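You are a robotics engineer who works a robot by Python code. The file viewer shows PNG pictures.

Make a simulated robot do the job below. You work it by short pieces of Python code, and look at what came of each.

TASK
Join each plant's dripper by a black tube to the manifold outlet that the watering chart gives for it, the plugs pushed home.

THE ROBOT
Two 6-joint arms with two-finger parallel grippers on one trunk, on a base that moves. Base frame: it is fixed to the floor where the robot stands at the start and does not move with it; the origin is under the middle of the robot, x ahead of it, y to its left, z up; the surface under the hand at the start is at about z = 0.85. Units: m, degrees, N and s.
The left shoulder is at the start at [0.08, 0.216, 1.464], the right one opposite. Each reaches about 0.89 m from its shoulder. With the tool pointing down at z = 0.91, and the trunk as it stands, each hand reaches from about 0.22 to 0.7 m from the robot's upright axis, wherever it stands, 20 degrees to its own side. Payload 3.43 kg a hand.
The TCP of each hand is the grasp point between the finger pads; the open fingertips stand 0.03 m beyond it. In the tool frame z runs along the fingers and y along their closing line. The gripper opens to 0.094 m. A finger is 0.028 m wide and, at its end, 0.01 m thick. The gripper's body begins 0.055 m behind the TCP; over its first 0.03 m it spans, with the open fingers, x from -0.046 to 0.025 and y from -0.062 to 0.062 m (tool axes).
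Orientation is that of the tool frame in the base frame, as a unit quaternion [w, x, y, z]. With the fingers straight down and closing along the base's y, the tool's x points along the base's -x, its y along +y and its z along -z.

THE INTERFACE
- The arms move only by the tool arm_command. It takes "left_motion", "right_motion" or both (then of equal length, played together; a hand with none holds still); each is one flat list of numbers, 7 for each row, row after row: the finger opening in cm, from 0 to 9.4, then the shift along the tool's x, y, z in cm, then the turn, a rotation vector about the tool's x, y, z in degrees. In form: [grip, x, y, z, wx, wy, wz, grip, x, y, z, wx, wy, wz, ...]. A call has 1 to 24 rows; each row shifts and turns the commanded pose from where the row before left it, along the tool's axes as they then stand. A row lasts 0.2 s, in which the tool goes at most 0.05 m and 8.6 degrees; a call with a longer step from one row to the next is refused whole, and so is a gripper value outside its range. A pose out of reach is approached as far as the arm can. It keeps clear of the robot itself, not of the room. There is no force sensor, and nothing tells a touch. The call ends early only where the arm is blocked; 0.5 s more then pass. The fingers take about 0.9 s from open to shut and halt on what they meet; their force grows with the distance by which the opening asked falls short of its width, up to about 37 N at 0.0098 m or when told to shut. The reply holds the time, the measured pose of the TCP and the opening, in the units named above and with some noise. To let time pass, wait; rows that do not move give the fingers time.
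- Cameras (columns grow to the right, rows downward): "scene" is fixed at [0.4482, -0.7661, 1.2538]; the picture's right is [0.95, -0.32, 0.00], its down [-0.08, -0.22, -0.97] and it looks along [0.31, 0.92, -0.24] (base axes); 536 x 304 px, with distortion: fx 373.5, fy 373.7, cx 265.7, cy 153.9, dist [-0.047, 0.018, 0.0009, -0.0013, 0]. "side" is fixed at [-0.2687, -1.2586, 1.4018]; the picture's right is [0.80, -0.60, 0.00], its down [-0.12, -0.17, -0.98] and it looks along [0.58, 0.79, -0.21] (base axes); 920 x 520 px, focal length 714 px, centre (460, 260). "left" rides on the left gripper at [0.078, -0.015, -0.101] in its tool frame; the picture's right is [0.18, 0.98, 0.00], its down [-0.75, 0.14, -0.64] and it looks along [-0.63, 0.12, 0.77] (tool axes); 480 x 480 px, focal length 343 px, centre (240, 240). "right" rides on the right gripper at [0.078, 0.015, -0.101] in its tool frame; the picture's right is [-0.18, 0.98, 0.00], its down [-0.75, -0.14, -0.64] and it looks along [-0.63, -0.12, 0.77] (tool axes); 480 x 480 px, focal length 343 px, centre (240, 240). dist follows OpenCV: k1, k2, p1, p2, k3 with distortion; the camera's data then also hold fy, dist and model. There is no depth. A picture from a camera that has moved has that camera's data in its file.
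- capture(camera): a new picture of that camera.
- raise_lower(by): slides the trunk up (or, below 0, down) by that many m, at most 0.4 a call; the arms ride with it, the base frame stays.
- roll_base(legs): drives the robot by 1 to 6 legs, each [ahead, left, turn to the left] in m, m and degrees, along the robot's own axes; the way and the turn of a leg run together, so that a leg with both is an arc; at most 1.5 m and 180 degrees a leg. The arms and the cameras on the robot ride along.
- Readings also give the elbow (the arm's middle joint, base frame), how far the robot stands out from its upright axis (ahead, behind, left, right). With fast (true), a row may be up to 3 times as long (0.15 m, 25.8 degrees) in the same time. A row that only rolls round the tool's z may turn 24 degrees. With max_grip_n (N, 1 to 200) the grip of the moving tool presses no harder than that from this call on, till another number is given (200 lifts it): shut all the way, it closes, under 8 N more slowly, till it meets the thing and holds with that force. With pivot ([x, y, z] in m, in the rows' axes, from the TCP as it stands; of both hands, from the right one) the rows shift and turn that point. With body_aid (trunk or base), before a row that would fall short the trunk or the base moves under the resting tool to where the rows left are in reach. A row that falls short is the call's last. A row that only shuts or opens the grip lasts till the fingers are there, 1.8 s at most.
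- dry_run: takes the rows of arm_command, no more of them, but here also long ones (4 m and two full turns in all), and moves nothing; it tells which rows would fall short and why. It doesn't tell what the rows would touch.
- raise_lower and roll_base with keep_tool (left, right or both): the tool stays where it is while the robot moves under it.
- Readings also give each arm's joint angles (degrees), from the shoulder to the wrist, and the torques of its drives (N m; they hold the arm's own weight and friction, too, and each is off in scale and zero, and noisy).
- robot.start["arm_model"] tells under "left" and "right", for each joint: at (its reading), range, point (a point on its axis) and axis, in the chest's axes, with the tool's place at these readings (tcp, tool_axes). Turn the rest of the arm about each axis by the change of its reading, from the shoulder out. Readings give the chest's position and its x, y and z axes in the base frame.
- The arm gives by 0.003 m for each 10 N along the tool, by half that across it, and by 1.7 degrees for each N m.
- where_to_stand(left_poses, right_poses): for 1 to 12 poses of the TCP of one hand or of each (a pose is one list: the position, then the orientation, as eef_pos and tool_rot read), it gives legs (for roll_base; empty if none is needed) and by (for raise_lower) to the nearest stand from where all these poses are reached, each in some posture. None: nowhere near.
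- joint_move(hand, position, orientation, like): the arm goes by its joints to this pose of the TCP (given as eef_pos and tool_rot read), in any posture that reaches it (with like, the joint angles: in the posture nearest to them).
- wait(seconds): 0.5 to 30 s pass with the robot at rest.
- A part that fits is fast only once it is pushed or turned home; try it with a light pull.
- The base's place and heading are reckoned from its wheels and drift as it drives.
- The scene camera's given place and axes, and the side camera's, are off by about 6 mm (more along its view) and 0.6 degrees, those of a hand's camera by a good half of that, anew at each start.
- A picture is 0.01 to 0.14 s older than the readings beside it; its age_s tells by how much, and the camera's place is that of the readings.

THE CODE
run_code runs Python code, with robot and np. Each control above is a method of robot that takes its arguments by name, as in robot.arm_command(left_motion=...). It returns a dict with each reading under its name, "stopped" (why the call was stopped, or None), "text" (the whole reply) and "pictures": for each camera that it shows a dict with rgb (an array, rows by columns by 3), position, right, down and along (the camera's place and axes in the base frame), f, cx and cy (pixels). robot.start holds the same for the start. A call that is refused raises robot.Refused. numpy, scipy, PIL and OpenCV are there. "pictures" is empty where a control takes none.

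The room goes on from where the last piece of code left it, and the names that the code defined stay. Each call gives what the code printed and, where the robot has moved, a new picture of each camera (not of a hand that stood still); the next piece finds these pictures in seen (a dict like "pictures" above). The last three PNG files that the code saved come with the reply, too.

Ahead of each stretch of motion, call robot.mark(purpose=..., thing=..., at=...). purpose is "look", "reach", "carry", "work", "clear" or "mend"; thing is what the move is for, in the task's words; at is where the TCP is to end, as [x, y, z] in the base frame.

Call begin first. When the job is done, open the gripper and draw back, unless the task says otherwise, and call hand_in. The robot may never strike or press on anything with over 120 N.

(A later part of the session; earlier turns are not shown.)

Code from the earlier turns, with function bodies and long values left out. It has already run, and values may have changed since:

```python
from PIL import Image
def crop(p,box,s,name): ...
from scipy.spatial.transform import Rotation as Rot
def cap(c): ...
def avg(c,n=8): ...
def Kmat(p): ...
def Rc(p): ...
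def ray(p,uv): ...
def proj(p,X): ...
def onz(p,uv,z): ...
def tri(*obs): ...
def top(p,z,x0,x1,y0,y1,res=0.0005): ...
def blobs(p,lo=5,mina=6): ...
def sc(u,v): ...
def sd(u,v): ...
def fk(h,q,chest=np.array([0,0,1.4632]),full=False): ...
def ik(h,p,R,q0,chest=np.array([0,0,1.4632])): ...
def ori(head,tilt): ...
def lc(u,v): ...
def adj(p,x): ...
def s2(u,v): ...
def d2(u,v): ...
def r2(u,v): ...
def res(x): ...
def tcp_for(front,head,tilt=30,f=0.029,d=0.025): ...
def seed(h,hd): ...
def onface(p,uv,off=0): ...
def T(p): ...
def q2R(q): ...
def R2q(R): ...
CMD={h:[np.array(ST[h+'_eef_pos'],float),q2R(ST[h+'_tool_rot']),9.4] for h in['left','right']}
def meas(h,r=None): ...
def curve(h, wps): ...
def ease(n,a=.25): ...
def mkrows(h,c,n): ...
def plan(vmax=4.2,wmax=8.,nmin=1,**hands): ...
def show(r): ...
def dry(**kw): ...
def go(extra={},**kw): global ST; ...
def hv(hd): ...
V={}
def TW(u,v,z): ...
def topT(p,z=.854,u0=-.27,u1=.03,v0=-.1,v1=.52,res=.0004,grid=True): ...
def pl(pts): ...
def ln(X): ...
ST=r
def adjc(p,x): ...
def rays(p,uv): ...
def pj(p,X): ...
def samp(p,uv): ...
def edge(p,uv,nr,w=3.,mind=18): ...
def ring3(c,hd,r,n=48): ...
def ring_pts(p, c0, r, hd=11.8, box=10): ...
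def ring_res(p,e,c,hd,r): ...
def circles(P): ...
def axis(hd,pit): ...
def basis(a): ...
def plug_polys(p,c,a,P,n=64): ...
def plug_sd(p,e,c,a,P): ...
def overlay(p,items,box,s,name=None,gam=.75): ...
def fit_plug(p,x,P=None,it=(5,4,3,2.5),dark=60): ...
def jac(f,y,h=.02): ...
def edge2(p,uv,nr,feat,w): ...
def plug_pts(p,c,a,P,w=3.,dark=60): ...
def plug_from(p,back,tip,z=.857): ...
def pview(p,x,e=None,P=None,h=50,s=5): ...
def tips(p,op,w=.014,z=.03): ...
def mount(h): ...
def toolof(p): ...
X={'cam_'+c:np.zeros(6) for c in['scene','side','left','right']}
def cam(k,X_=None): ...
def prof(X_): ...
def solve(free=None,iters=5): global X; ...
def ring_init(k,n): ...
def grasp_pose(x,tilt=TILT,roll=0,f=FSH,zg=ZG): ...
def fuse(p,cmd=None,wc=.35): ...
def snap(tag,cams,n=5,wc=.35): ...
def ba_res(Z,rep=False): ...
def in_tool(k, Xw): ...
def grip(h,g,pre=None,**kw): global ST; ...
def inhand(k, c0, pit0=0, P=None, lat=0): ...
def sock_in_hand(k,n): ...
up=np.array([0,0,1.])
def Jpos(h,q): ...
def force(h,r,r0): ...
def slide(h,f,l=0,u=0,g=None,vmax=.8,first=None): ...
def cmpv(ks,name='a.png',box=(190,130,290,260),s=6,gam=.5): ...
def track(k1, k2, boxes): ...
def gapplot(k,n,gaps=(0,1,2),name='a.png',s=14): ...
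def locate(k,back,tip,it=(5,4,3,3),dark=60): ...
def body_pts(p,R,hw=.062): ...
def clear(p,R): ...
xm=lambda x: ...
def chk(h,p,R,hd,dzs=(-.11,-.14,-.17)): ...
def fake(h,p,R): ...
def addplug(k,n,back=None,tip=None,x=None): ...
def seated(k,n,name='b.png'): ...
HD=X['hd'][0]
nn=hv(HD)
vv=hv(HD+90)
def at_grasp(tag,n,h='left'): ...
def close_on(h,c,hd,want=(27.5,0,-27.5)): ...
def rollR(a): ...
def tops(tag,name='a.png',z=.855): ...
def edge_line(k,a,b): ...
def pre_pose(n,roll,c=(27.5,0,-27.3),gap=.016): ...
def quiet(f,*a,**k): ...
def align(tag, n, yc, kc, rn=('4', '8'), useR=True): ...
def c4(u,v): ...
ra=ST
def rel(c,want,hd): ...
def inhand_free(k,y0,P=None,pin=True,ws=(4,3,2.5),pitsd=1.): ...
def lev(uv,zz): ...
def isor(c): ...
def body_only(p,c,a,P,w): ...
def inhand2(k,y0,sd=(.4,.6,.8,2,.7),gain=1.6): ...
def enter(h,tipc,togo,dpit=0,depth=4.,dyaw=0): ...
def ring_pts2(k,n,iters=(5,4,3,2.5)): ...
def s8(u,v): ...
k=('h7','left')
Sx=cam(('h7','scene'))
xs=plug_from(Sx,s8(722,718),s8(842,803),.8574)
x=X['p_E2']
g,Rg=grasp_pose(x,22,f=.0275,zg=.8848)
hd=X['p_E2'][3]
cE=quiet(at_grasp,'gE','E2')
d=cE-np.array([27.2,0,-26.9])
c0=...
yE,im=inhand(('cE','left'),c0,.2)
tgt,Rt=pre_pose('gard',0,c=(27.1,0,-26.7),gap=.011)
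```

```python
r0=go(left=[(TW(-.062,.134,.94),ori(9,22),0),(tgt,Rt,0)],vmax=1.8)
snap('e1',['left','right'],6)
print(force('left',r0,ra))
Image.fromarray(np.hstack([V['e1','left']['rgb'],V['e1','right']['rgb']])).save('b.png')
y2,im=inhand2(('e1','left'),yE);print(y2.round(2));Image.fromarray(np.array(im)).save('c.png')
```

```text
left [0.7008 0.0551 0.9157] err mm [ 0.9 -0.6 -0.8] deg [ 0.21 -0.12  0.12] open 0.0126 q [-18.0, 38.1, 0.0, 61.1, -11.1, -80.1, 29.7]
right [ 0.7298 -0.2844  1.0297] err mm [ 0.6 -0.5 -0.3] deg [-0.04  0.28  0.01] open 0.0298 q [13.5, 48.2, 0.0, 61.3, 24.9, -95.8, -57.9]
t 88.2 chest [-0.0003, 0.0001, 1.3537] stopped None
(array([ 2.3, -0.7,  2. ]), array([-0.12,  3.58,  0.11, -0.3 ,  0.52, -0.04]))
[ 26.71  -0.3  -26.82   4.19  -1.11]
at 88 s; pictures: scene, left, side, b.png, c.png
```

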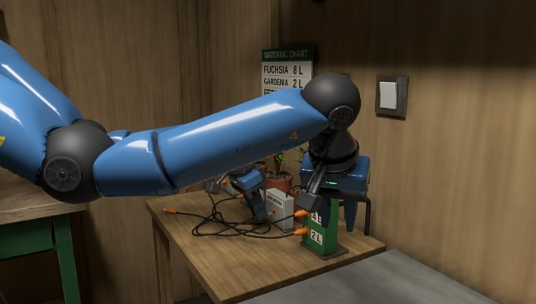

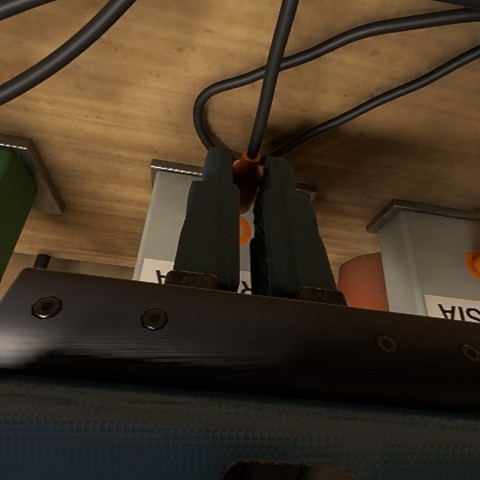

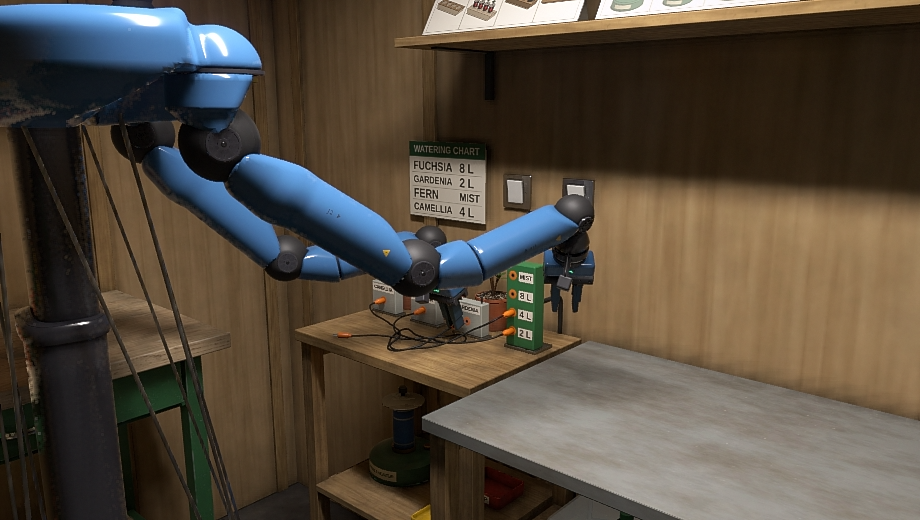

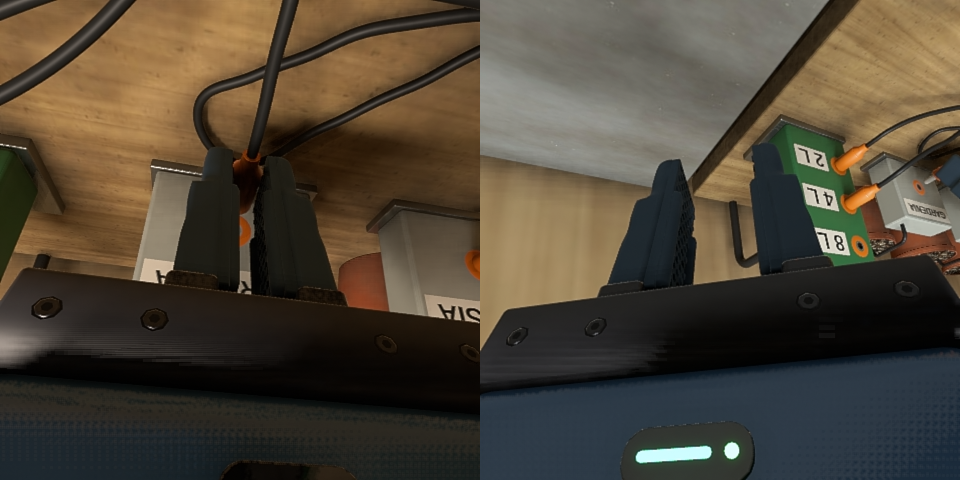

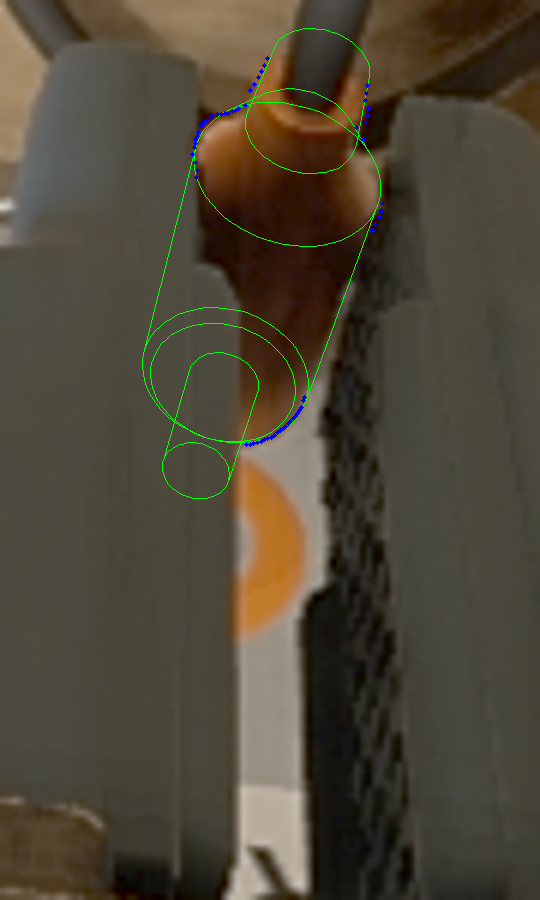

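```python
y=align('e1','gard',yE,('cE','left'),rn=('8','gard'))
print(sock_in_hand(('e1','left'),'gard').round(2))
cmpv([('cE','left'),('e1','left')],'b.png',(215,140,285,220),8)
```

```text
arc 26
left only: shoulder [-24.21  -1.16  -0.73   0.02   2.57] tip [-1.16 -0.12]
both: shoulder [-23.5   -1.09  -1.18  -0.13   3.18] tip [-1.12 -0.43] 16
[ 51.29   1.07 -26.11]
at 88 s; pictures: a.png, b.png
```

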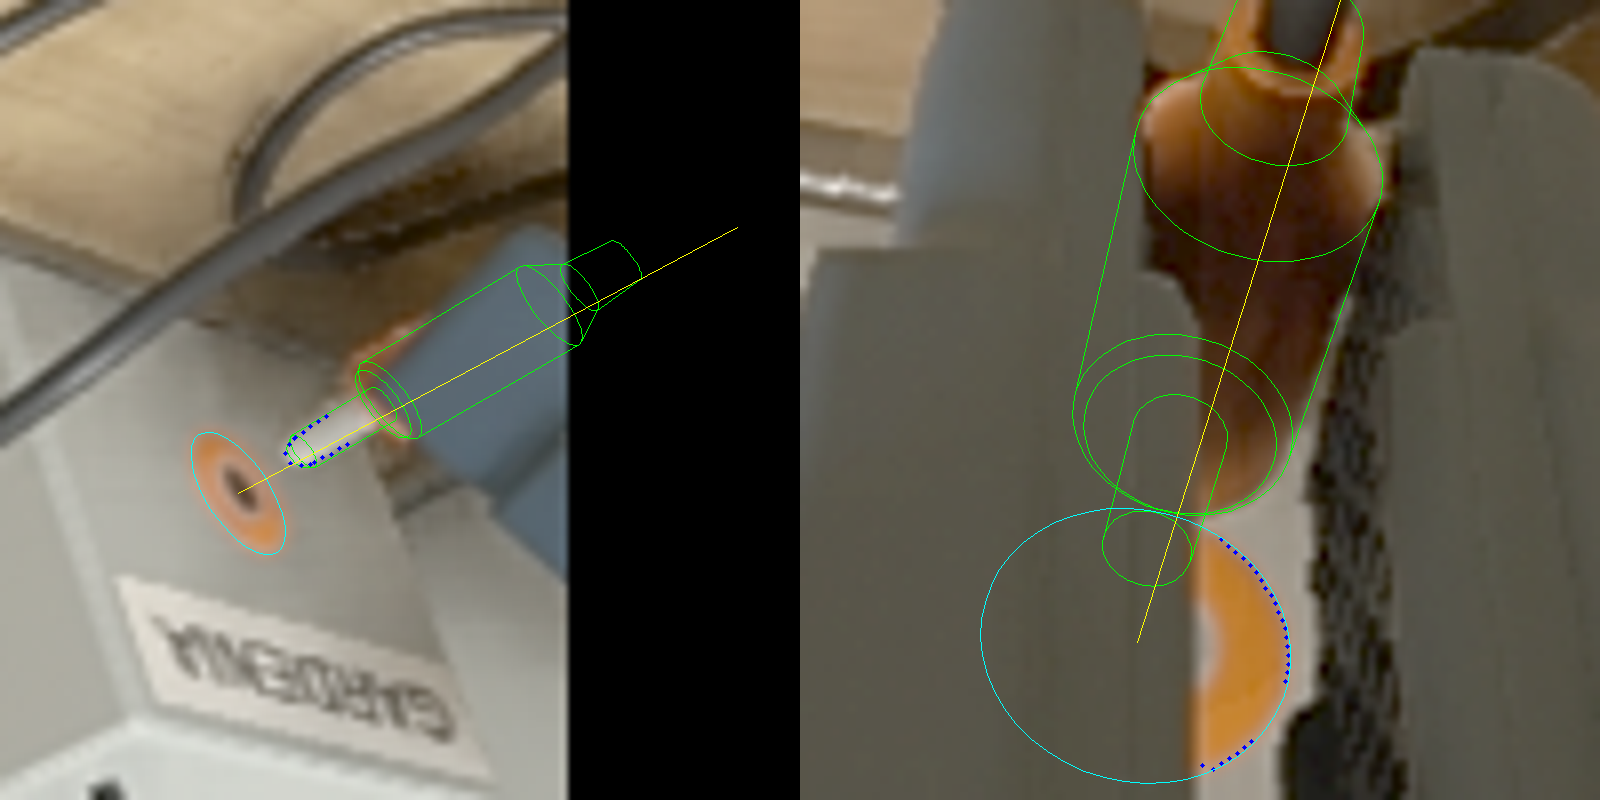

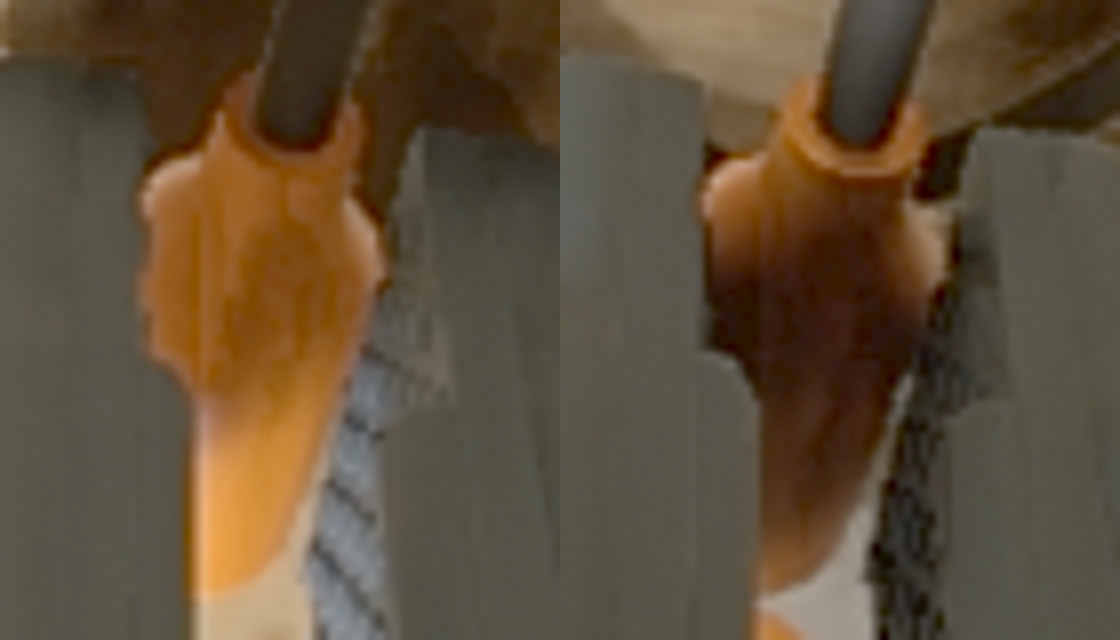

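```python
kl,kr=('e1','left'),('e1','right');pl,pr=cam(kl),cam(kr);P=prof(X);c0=X['s_gard']*.001;B=np.array([nn,vv,up])
def pose(y): return c0+B.T@y[:3]*.001,axis(HD+y[3],y[4])
ims=[]
for yy in ([-23.5,-1.09,-1.18,-.13,3.18],[-23.5,-1.09,-1.2,-.13,-1]):
    yy=np.array(yy);u=pj(pr,c0-.02*nn)[0].astype(int)
    a=overlay(pr,[(h,(0,255,0),1) for h in plug_polys(pr,*pose(yy),P)]+[(pj(pr,[c0,c0-.07*nn]),(255,255,0),1),(pj(pr,ring3(c0,HD,.0106)),(0,255,255),1)],tuple(np.r_[u-28,u+28]),12,gam=.8)
    ims.append(np.array(a))
u=pj(pr,c0-.02*nn)[0].astype(int)
ims.append(np.array(overlay(pr,[],tuple(np.r_[u-28,u+28]),12,gam=.8)))
Image.fromarray(np.hstack(ims)).save('a.png');print(u-28)
```

```text
[426 151]
at 88 s; pictures: none, as the robot has not moved
```

View a.png

```text
The path a.png is not an absolute path, it should start with `/`. Maybe you meant /a.png?
```

```python
import os;print(os.getcwd());Image.fromarray(np.hstack(ims)).save('d.png')
```

```text
/workdir/runs/start0
at 88 s; pictures: none, as the robot has not moved
```

View /workdir/runs/start0/d.png

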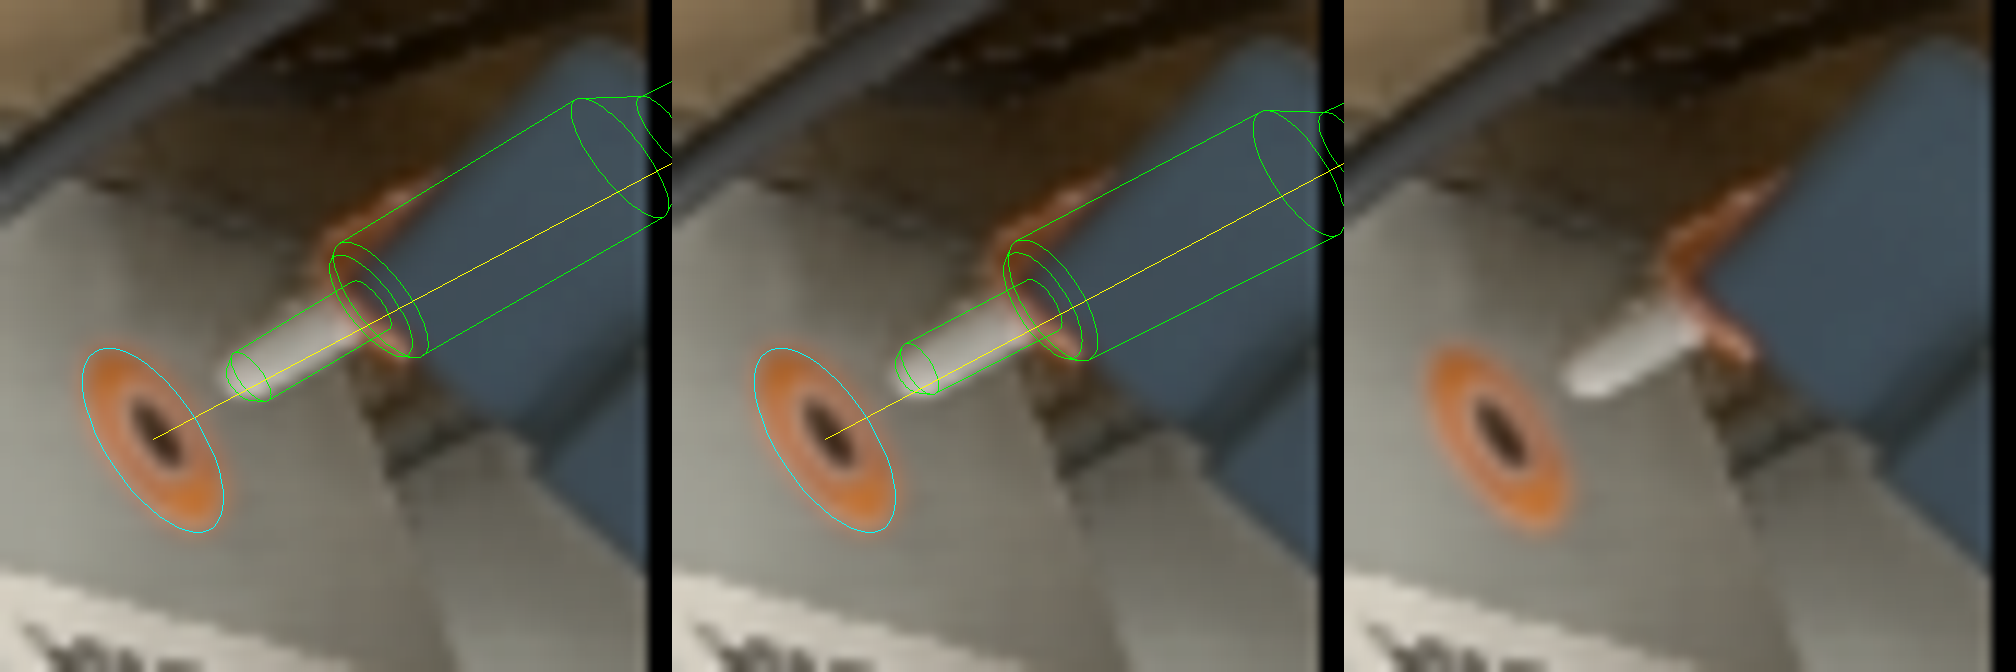

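```python
robot.mark(purpose='work',thing='Gardenia tube plug into the Gardenia dripper',at=(CMD['left'][0]+nn*.024).round(4).tolist())
r1=slide('left',14.5,1.1,.4,first=6)
print(force('left',r1,r0))
snap('e2',['left','right'],6)
y=align('e2','gard',yE,('cE','left'),rn=('8',))
cmpv([('e1','left'),('e2','left')],'b.png',(215,140,285,250),8)
```

```text
left [0.7128 0.0596 0.9172] err mm [-1.1 -0.   0.3] deg [0.29 0.24 0.14] open 0.0126 q [-17.2, 40.7, 0.0, 56.7, -10.7, -78.3, 29.2]
right [ 0.7293 -0.2847  1.0301] err mm [ 0.1 -0.8  0.1] deg [ 0.01  0.18 -0.  ] open 0.0298 q [13.5, 48.2, 0.0, 61.3, 24.9, -95.8, -57.9]
t 89.1 chest [0.0006, 0.0006, 1.3526] stopped None
(array([2.7, 0.4, 0.7]), array([ 1.22,  1.8 ,  0.45, -0.26,  0.43,  0.09]))
arc 12
left only: shoulder [-11.04   0.57  -0.3    0.01   2.36] tip [0.57 0.26]
both: shoulder [-10.11   0.63  -0.53  -0.3    4.57] tip [0.56 0.55] 14
at 89 s; pictures: scene, left, side, a.png, b.png
```

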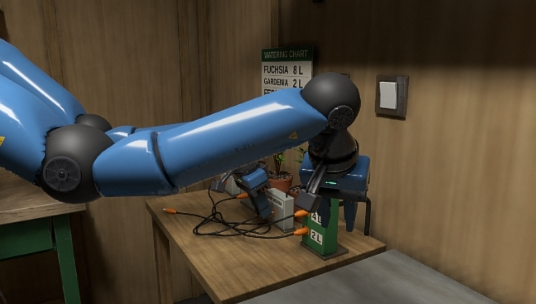

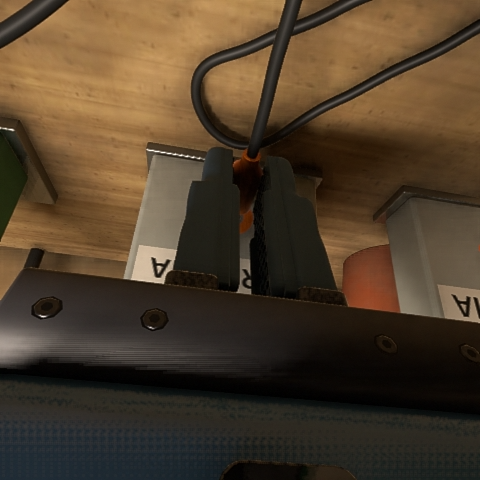

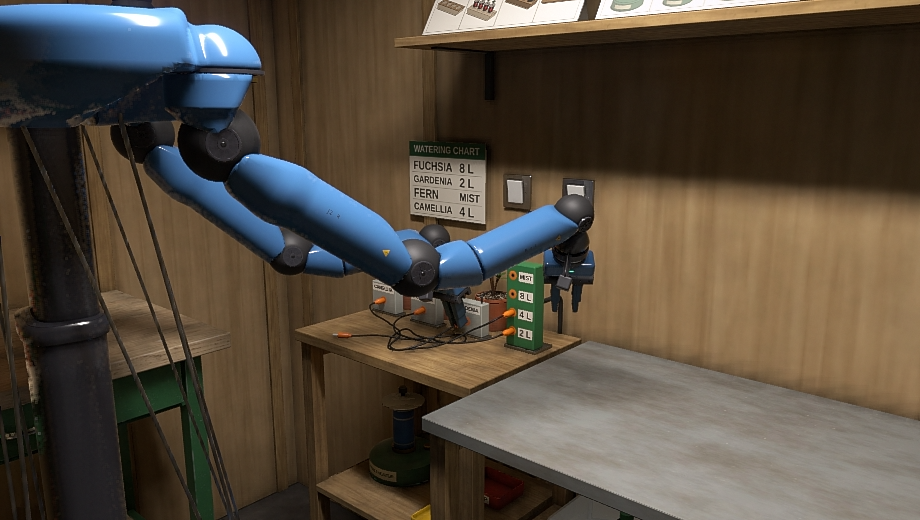

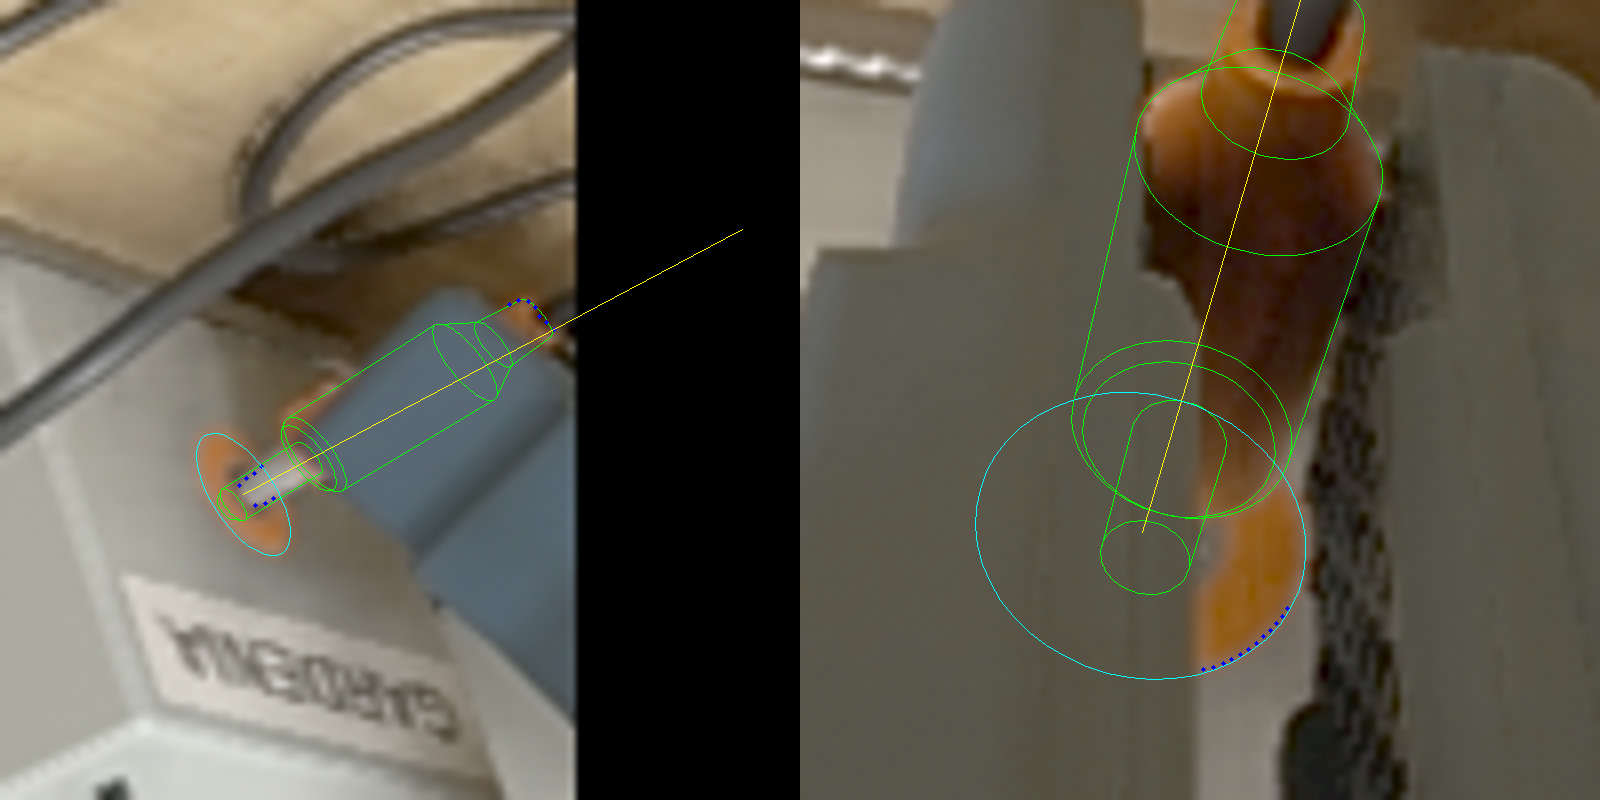

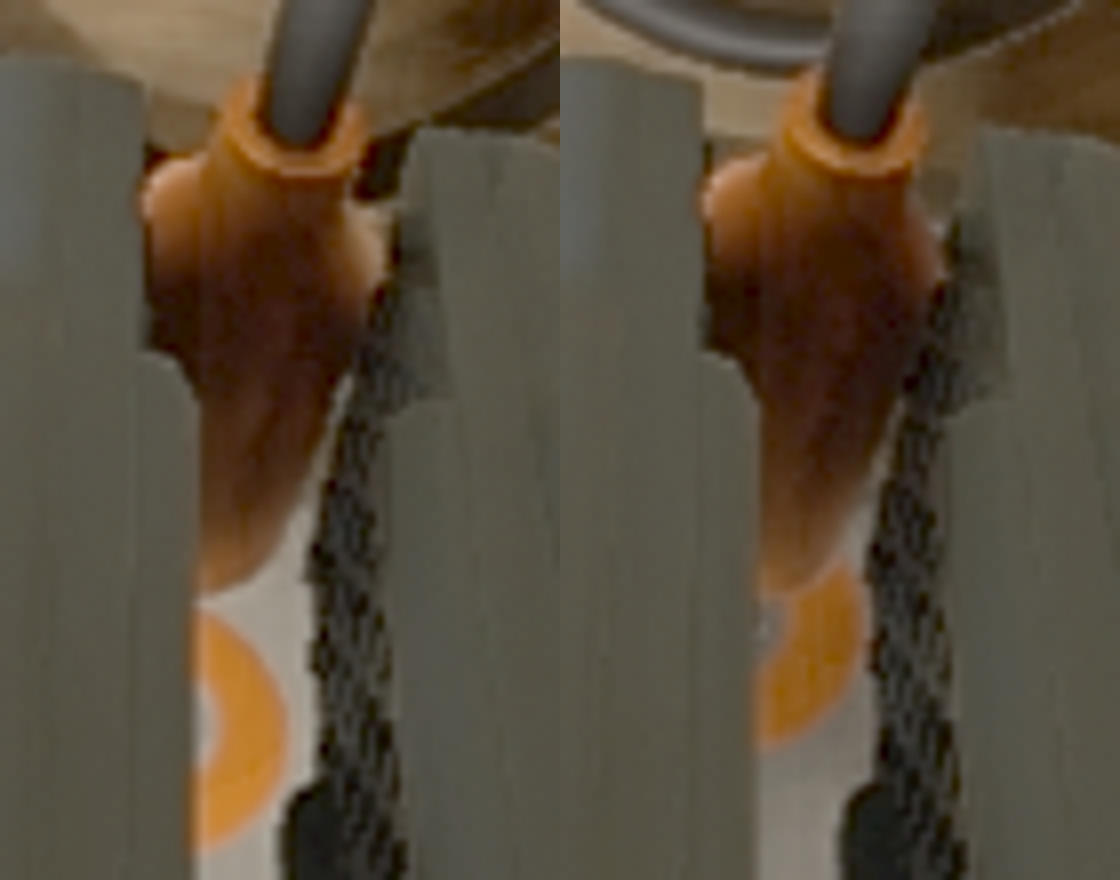

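```python
p,R,g=CMD['left'];c0=X['s_gard']*.001
dR=Rot.from_rotvec(-vv*np.radians(-2.5)).as_matrix();pb=c0+dR@(p-c0)-.0003*vv-.0002*up
r2=go(left=[(pb+nn*.004,dR@R,0),(pb+nn*.0165,dR@R,0)],vmax=.6)
print(force('left',r2,r1),force('left',r2,r0))
snap('e3',['left','right'],6,wc=0)
y=align('e3','gard',yE,('cE','left'),rn=('8',))
cmpv([('e2','left'),('e3','left')],'b.png',(215,140,285,250),8)
```

```text
left [0.7254 0.061  0.9189] err mm [-5.9 -1.9  0.6] deg [0.11 1.   0.19] open 0.0126 q [-16.2, 46.0, 0.0, 47.6, -8.9, -77.4, 28.5]
right [ 0.7288 -0.2838  1.0301] err mm [-0.4  0.1  0.1] deg [-0.09  0.13 -0.03] open 0.0298 q [13.5, 48.2, 0.0, 61.3, 24.9, -95.8, -57.9]
t 90.6 chest [-0.0027, 0.0002, 1.3533] stopped None
(array([13.8, -3.2, -1.6]), array([ 1.91,  5.32,  1.95, -0.65,  2.57, -0.11])) (array([16.4, -2.7, -0.8]), array([ 3.13,  7.12,  2.4 , -0.91,  3.  , -0.02]))
arc 8
left only: shoulder [-0.78 -0.07 -0.17  0.16 -0.99] tip [-0.03 -0.4 ]
both: shoulder [ 0.44  0.08 -0.99  0.08 -0.64] tip [ 0.1  -1.14] 9
at 91 s; pictures: scene, left, side, a.png, b.png
```

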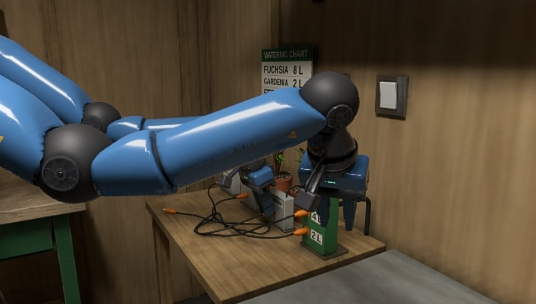

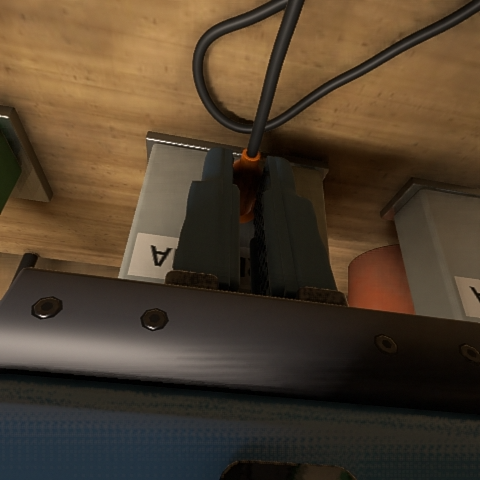

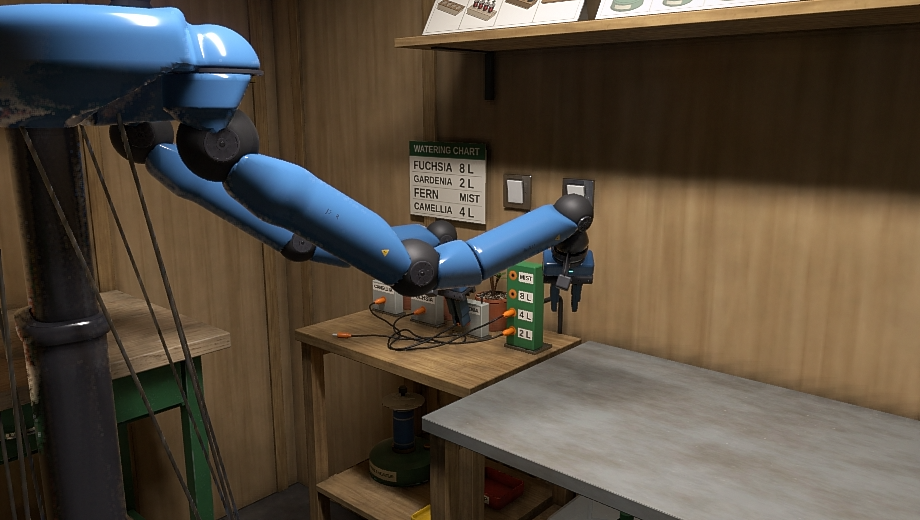

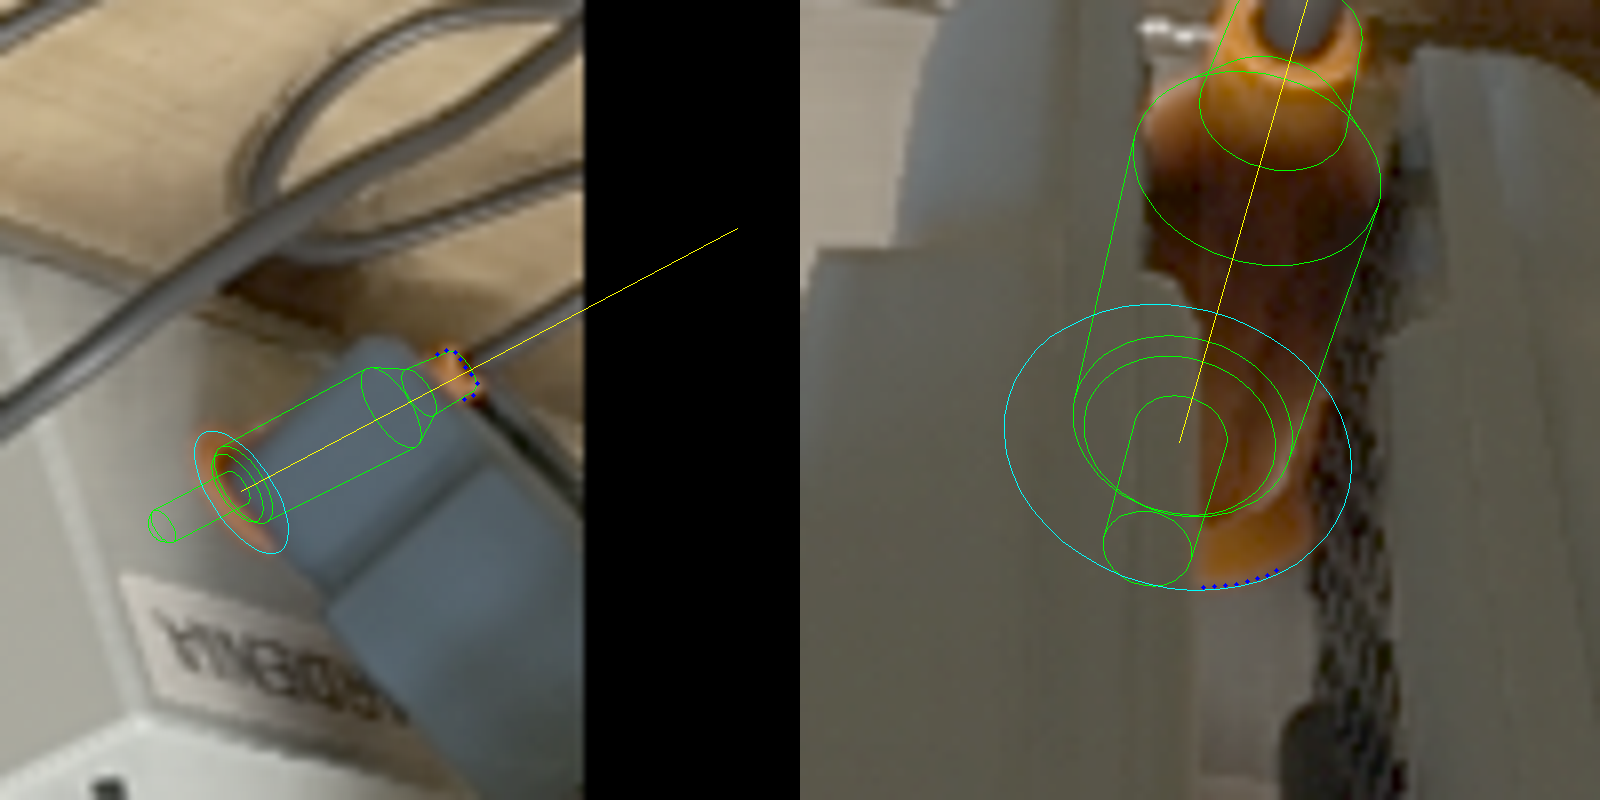

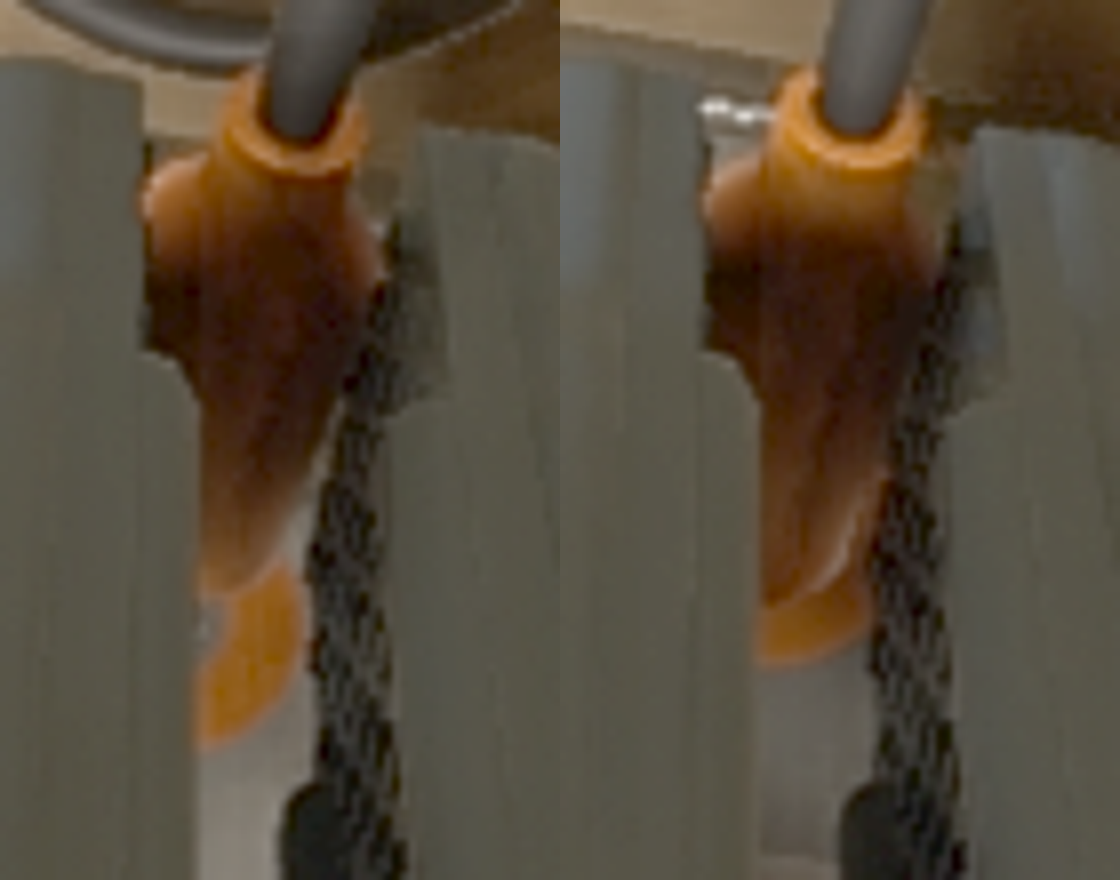

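```python
r3=slide('left',-9.5)
print(force('left',r3,r0),force('left',r3,ra))
snap('e4',['left','right'],6,wc=0)
cmpv([('e3','left'),('e4','left')],'b.png',(215,140,285,250),8)
cmpv([('e3','right'),('e4','right')],'a.png',(410,150,480,220),10)
print(track(('e3','left'),('e4','left'),[(140,240,175,275),(140,125,200,150)]).round(2))
```

```text
left [0.7249 0.061  0.9186] err mm [2.9 0.  0.3] deg [-0.13 -0.08  0.13] open 0.0126 q [-16.3, 44.2, 0.0, 51.0, -9.2, -77.9, 28.5]
right [ 0.7337 -0.2826  1.0289] err mm [ 4.5  1.3 -1.1] deg [0.07 0.33 0.04] open 0.0298 q [13.5, 48.2, 0.0, 61.3, 25.0, -95.8, -57.9]
t 91.2 chest [0.0012, 0.0007, 1.3541] stopped None
(array([-2.2,  0. ,  2.3]), array([-0.52,  0.96,  0.24,  0.15, -0.25,  0.11])) (array([-0.1, -0.5,  4.4]), array([-0.64,  4.54,  0.35, -0.15,  0.27,  0.07]))
[[-0.16  0.01  0.99]
 [ 0.9  -1.02  0.98]]
at 91 s; pictures: scene, side, b.png, a.png
```

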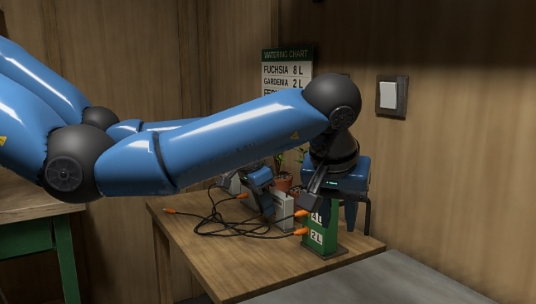

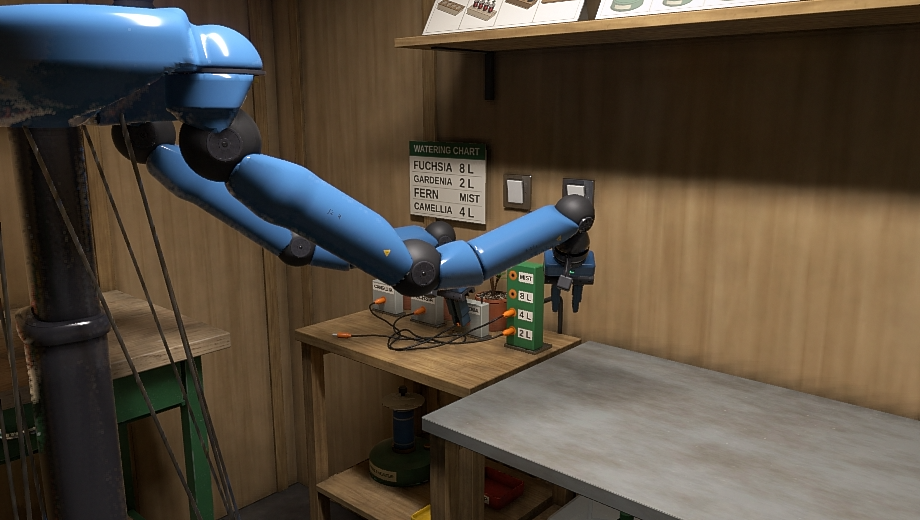

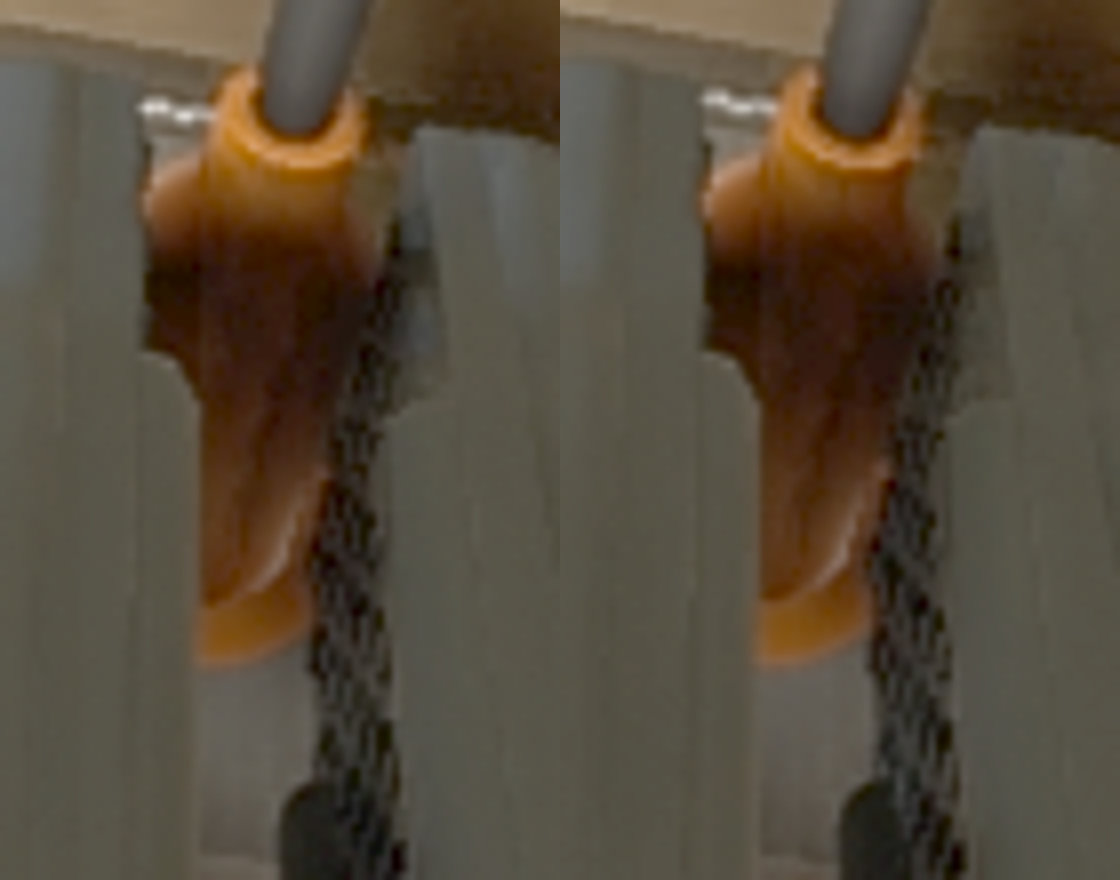

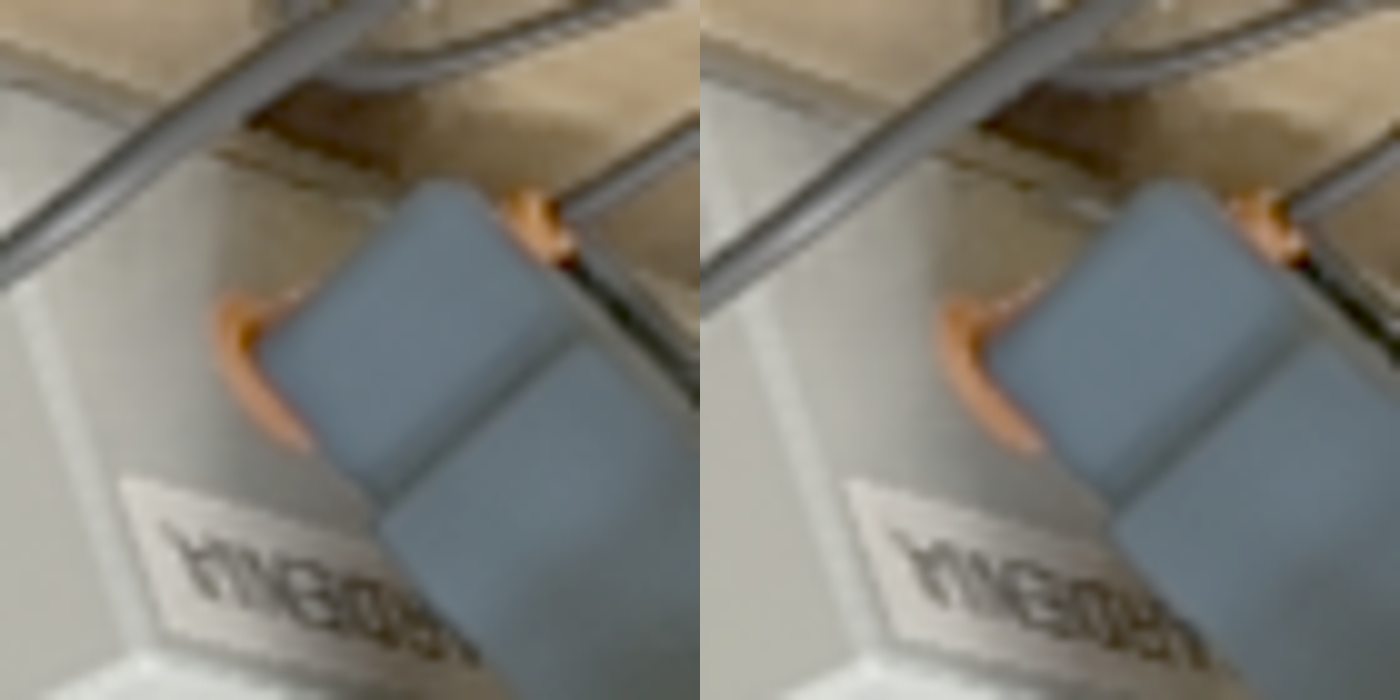

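```python
snap('e4',['scene','side'],8)
tops('e4','a.png')
a=np.array(overlay(cam(('e4','scene')),[],(150,175,320,290),8));Image.fromarray(a).save('b.png')
a=np.array(overlay(cam(('e4','side')),[],(315,280,535,370),7));Image.fromarray(a).save('c.png')
print(X['p_A'] if 'p_A' in X else None, [k for k in X])
```

```text
[514.41852431 290.23446365 857.36306097 119.1014603   -0.32031775] ['cam_scene', 'cam_side', 'cam_left', 'cam_right', 's_2', 's_4', 's_8', 's_mist', 's_gard', 's_fuch', 's_cam', 'p_A', 'p_B', 'p_D', 'p_F', 'p_E', 'p_C', 'hd', 'rr', 'zp', 'ft', 'sc', ('v', ('h1', 'right')), ('v', ('h2', 'right')), ('v', ('h1', 'left')), ('v', ('h0', 'left')), ('v', ('h2', 'left')), ('v', ('h0', 'right')), ('v', ('gF', 'right')), ('v', ('i2a', 'right')), ('v', ('i2b', 'right')), ('v', ('i2d', 'right')), ('v', ('i2c', 'right')), ('v', ('i2e', 'right')), 'p_D2', 'p_C2', 'p_B2', ('v', ('h4', 'left')), ('v', ('h4', 'right')), ('v', ('h3', 'left')), ('v', ('gD', 'left')), ('v', ('i4a', 'left')), ('v', ('i4a', 'right')), ('v', ('i4b', 'left')), ('v', ('i4b', 'right')), ('v', ('i4c', 'left')), ('v', ('i4d', 'left')), ('v', ('h5', 'right')), ('v', ('h5', 'left')), 'p_C3', 'p_B3', 'p_A3', ('v', ('hC', 'left')), 'p_C4', ('v', ('gC', 'left')), 'p_C5', ('v', ('hC2', 'left')), 'p_C6', ('v', ('gC2', 'left')), ('v', ('ica', 'left')), ('v', ('icb', 'left')), ('v', ('icc', 'left')), ('v', ('icd', 'left')), ('v', ('h6', 'left')), 'p_B4', ('v', ('h6', 'right')), ('v', ('gB', 'left')), ('v', ('m4', 'left')), ('v', ('ifa', 'left')), ('v', ('ifb', 'left')), 'p_E2', ('v', ('h7', 'left')), ('v', ('hE', 'left')), ('v', ('gE', 'left')), ('v', ('e1', 'left')), ('v', ('e1', 'right')), ('v', ('e2', 'left')), ('v', ('e2', 'right')), ('v', ('e3', 'left')), ('v', ('e3', 'right'))]
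at 91 s; pictures: a.png, b.png, c.png
```

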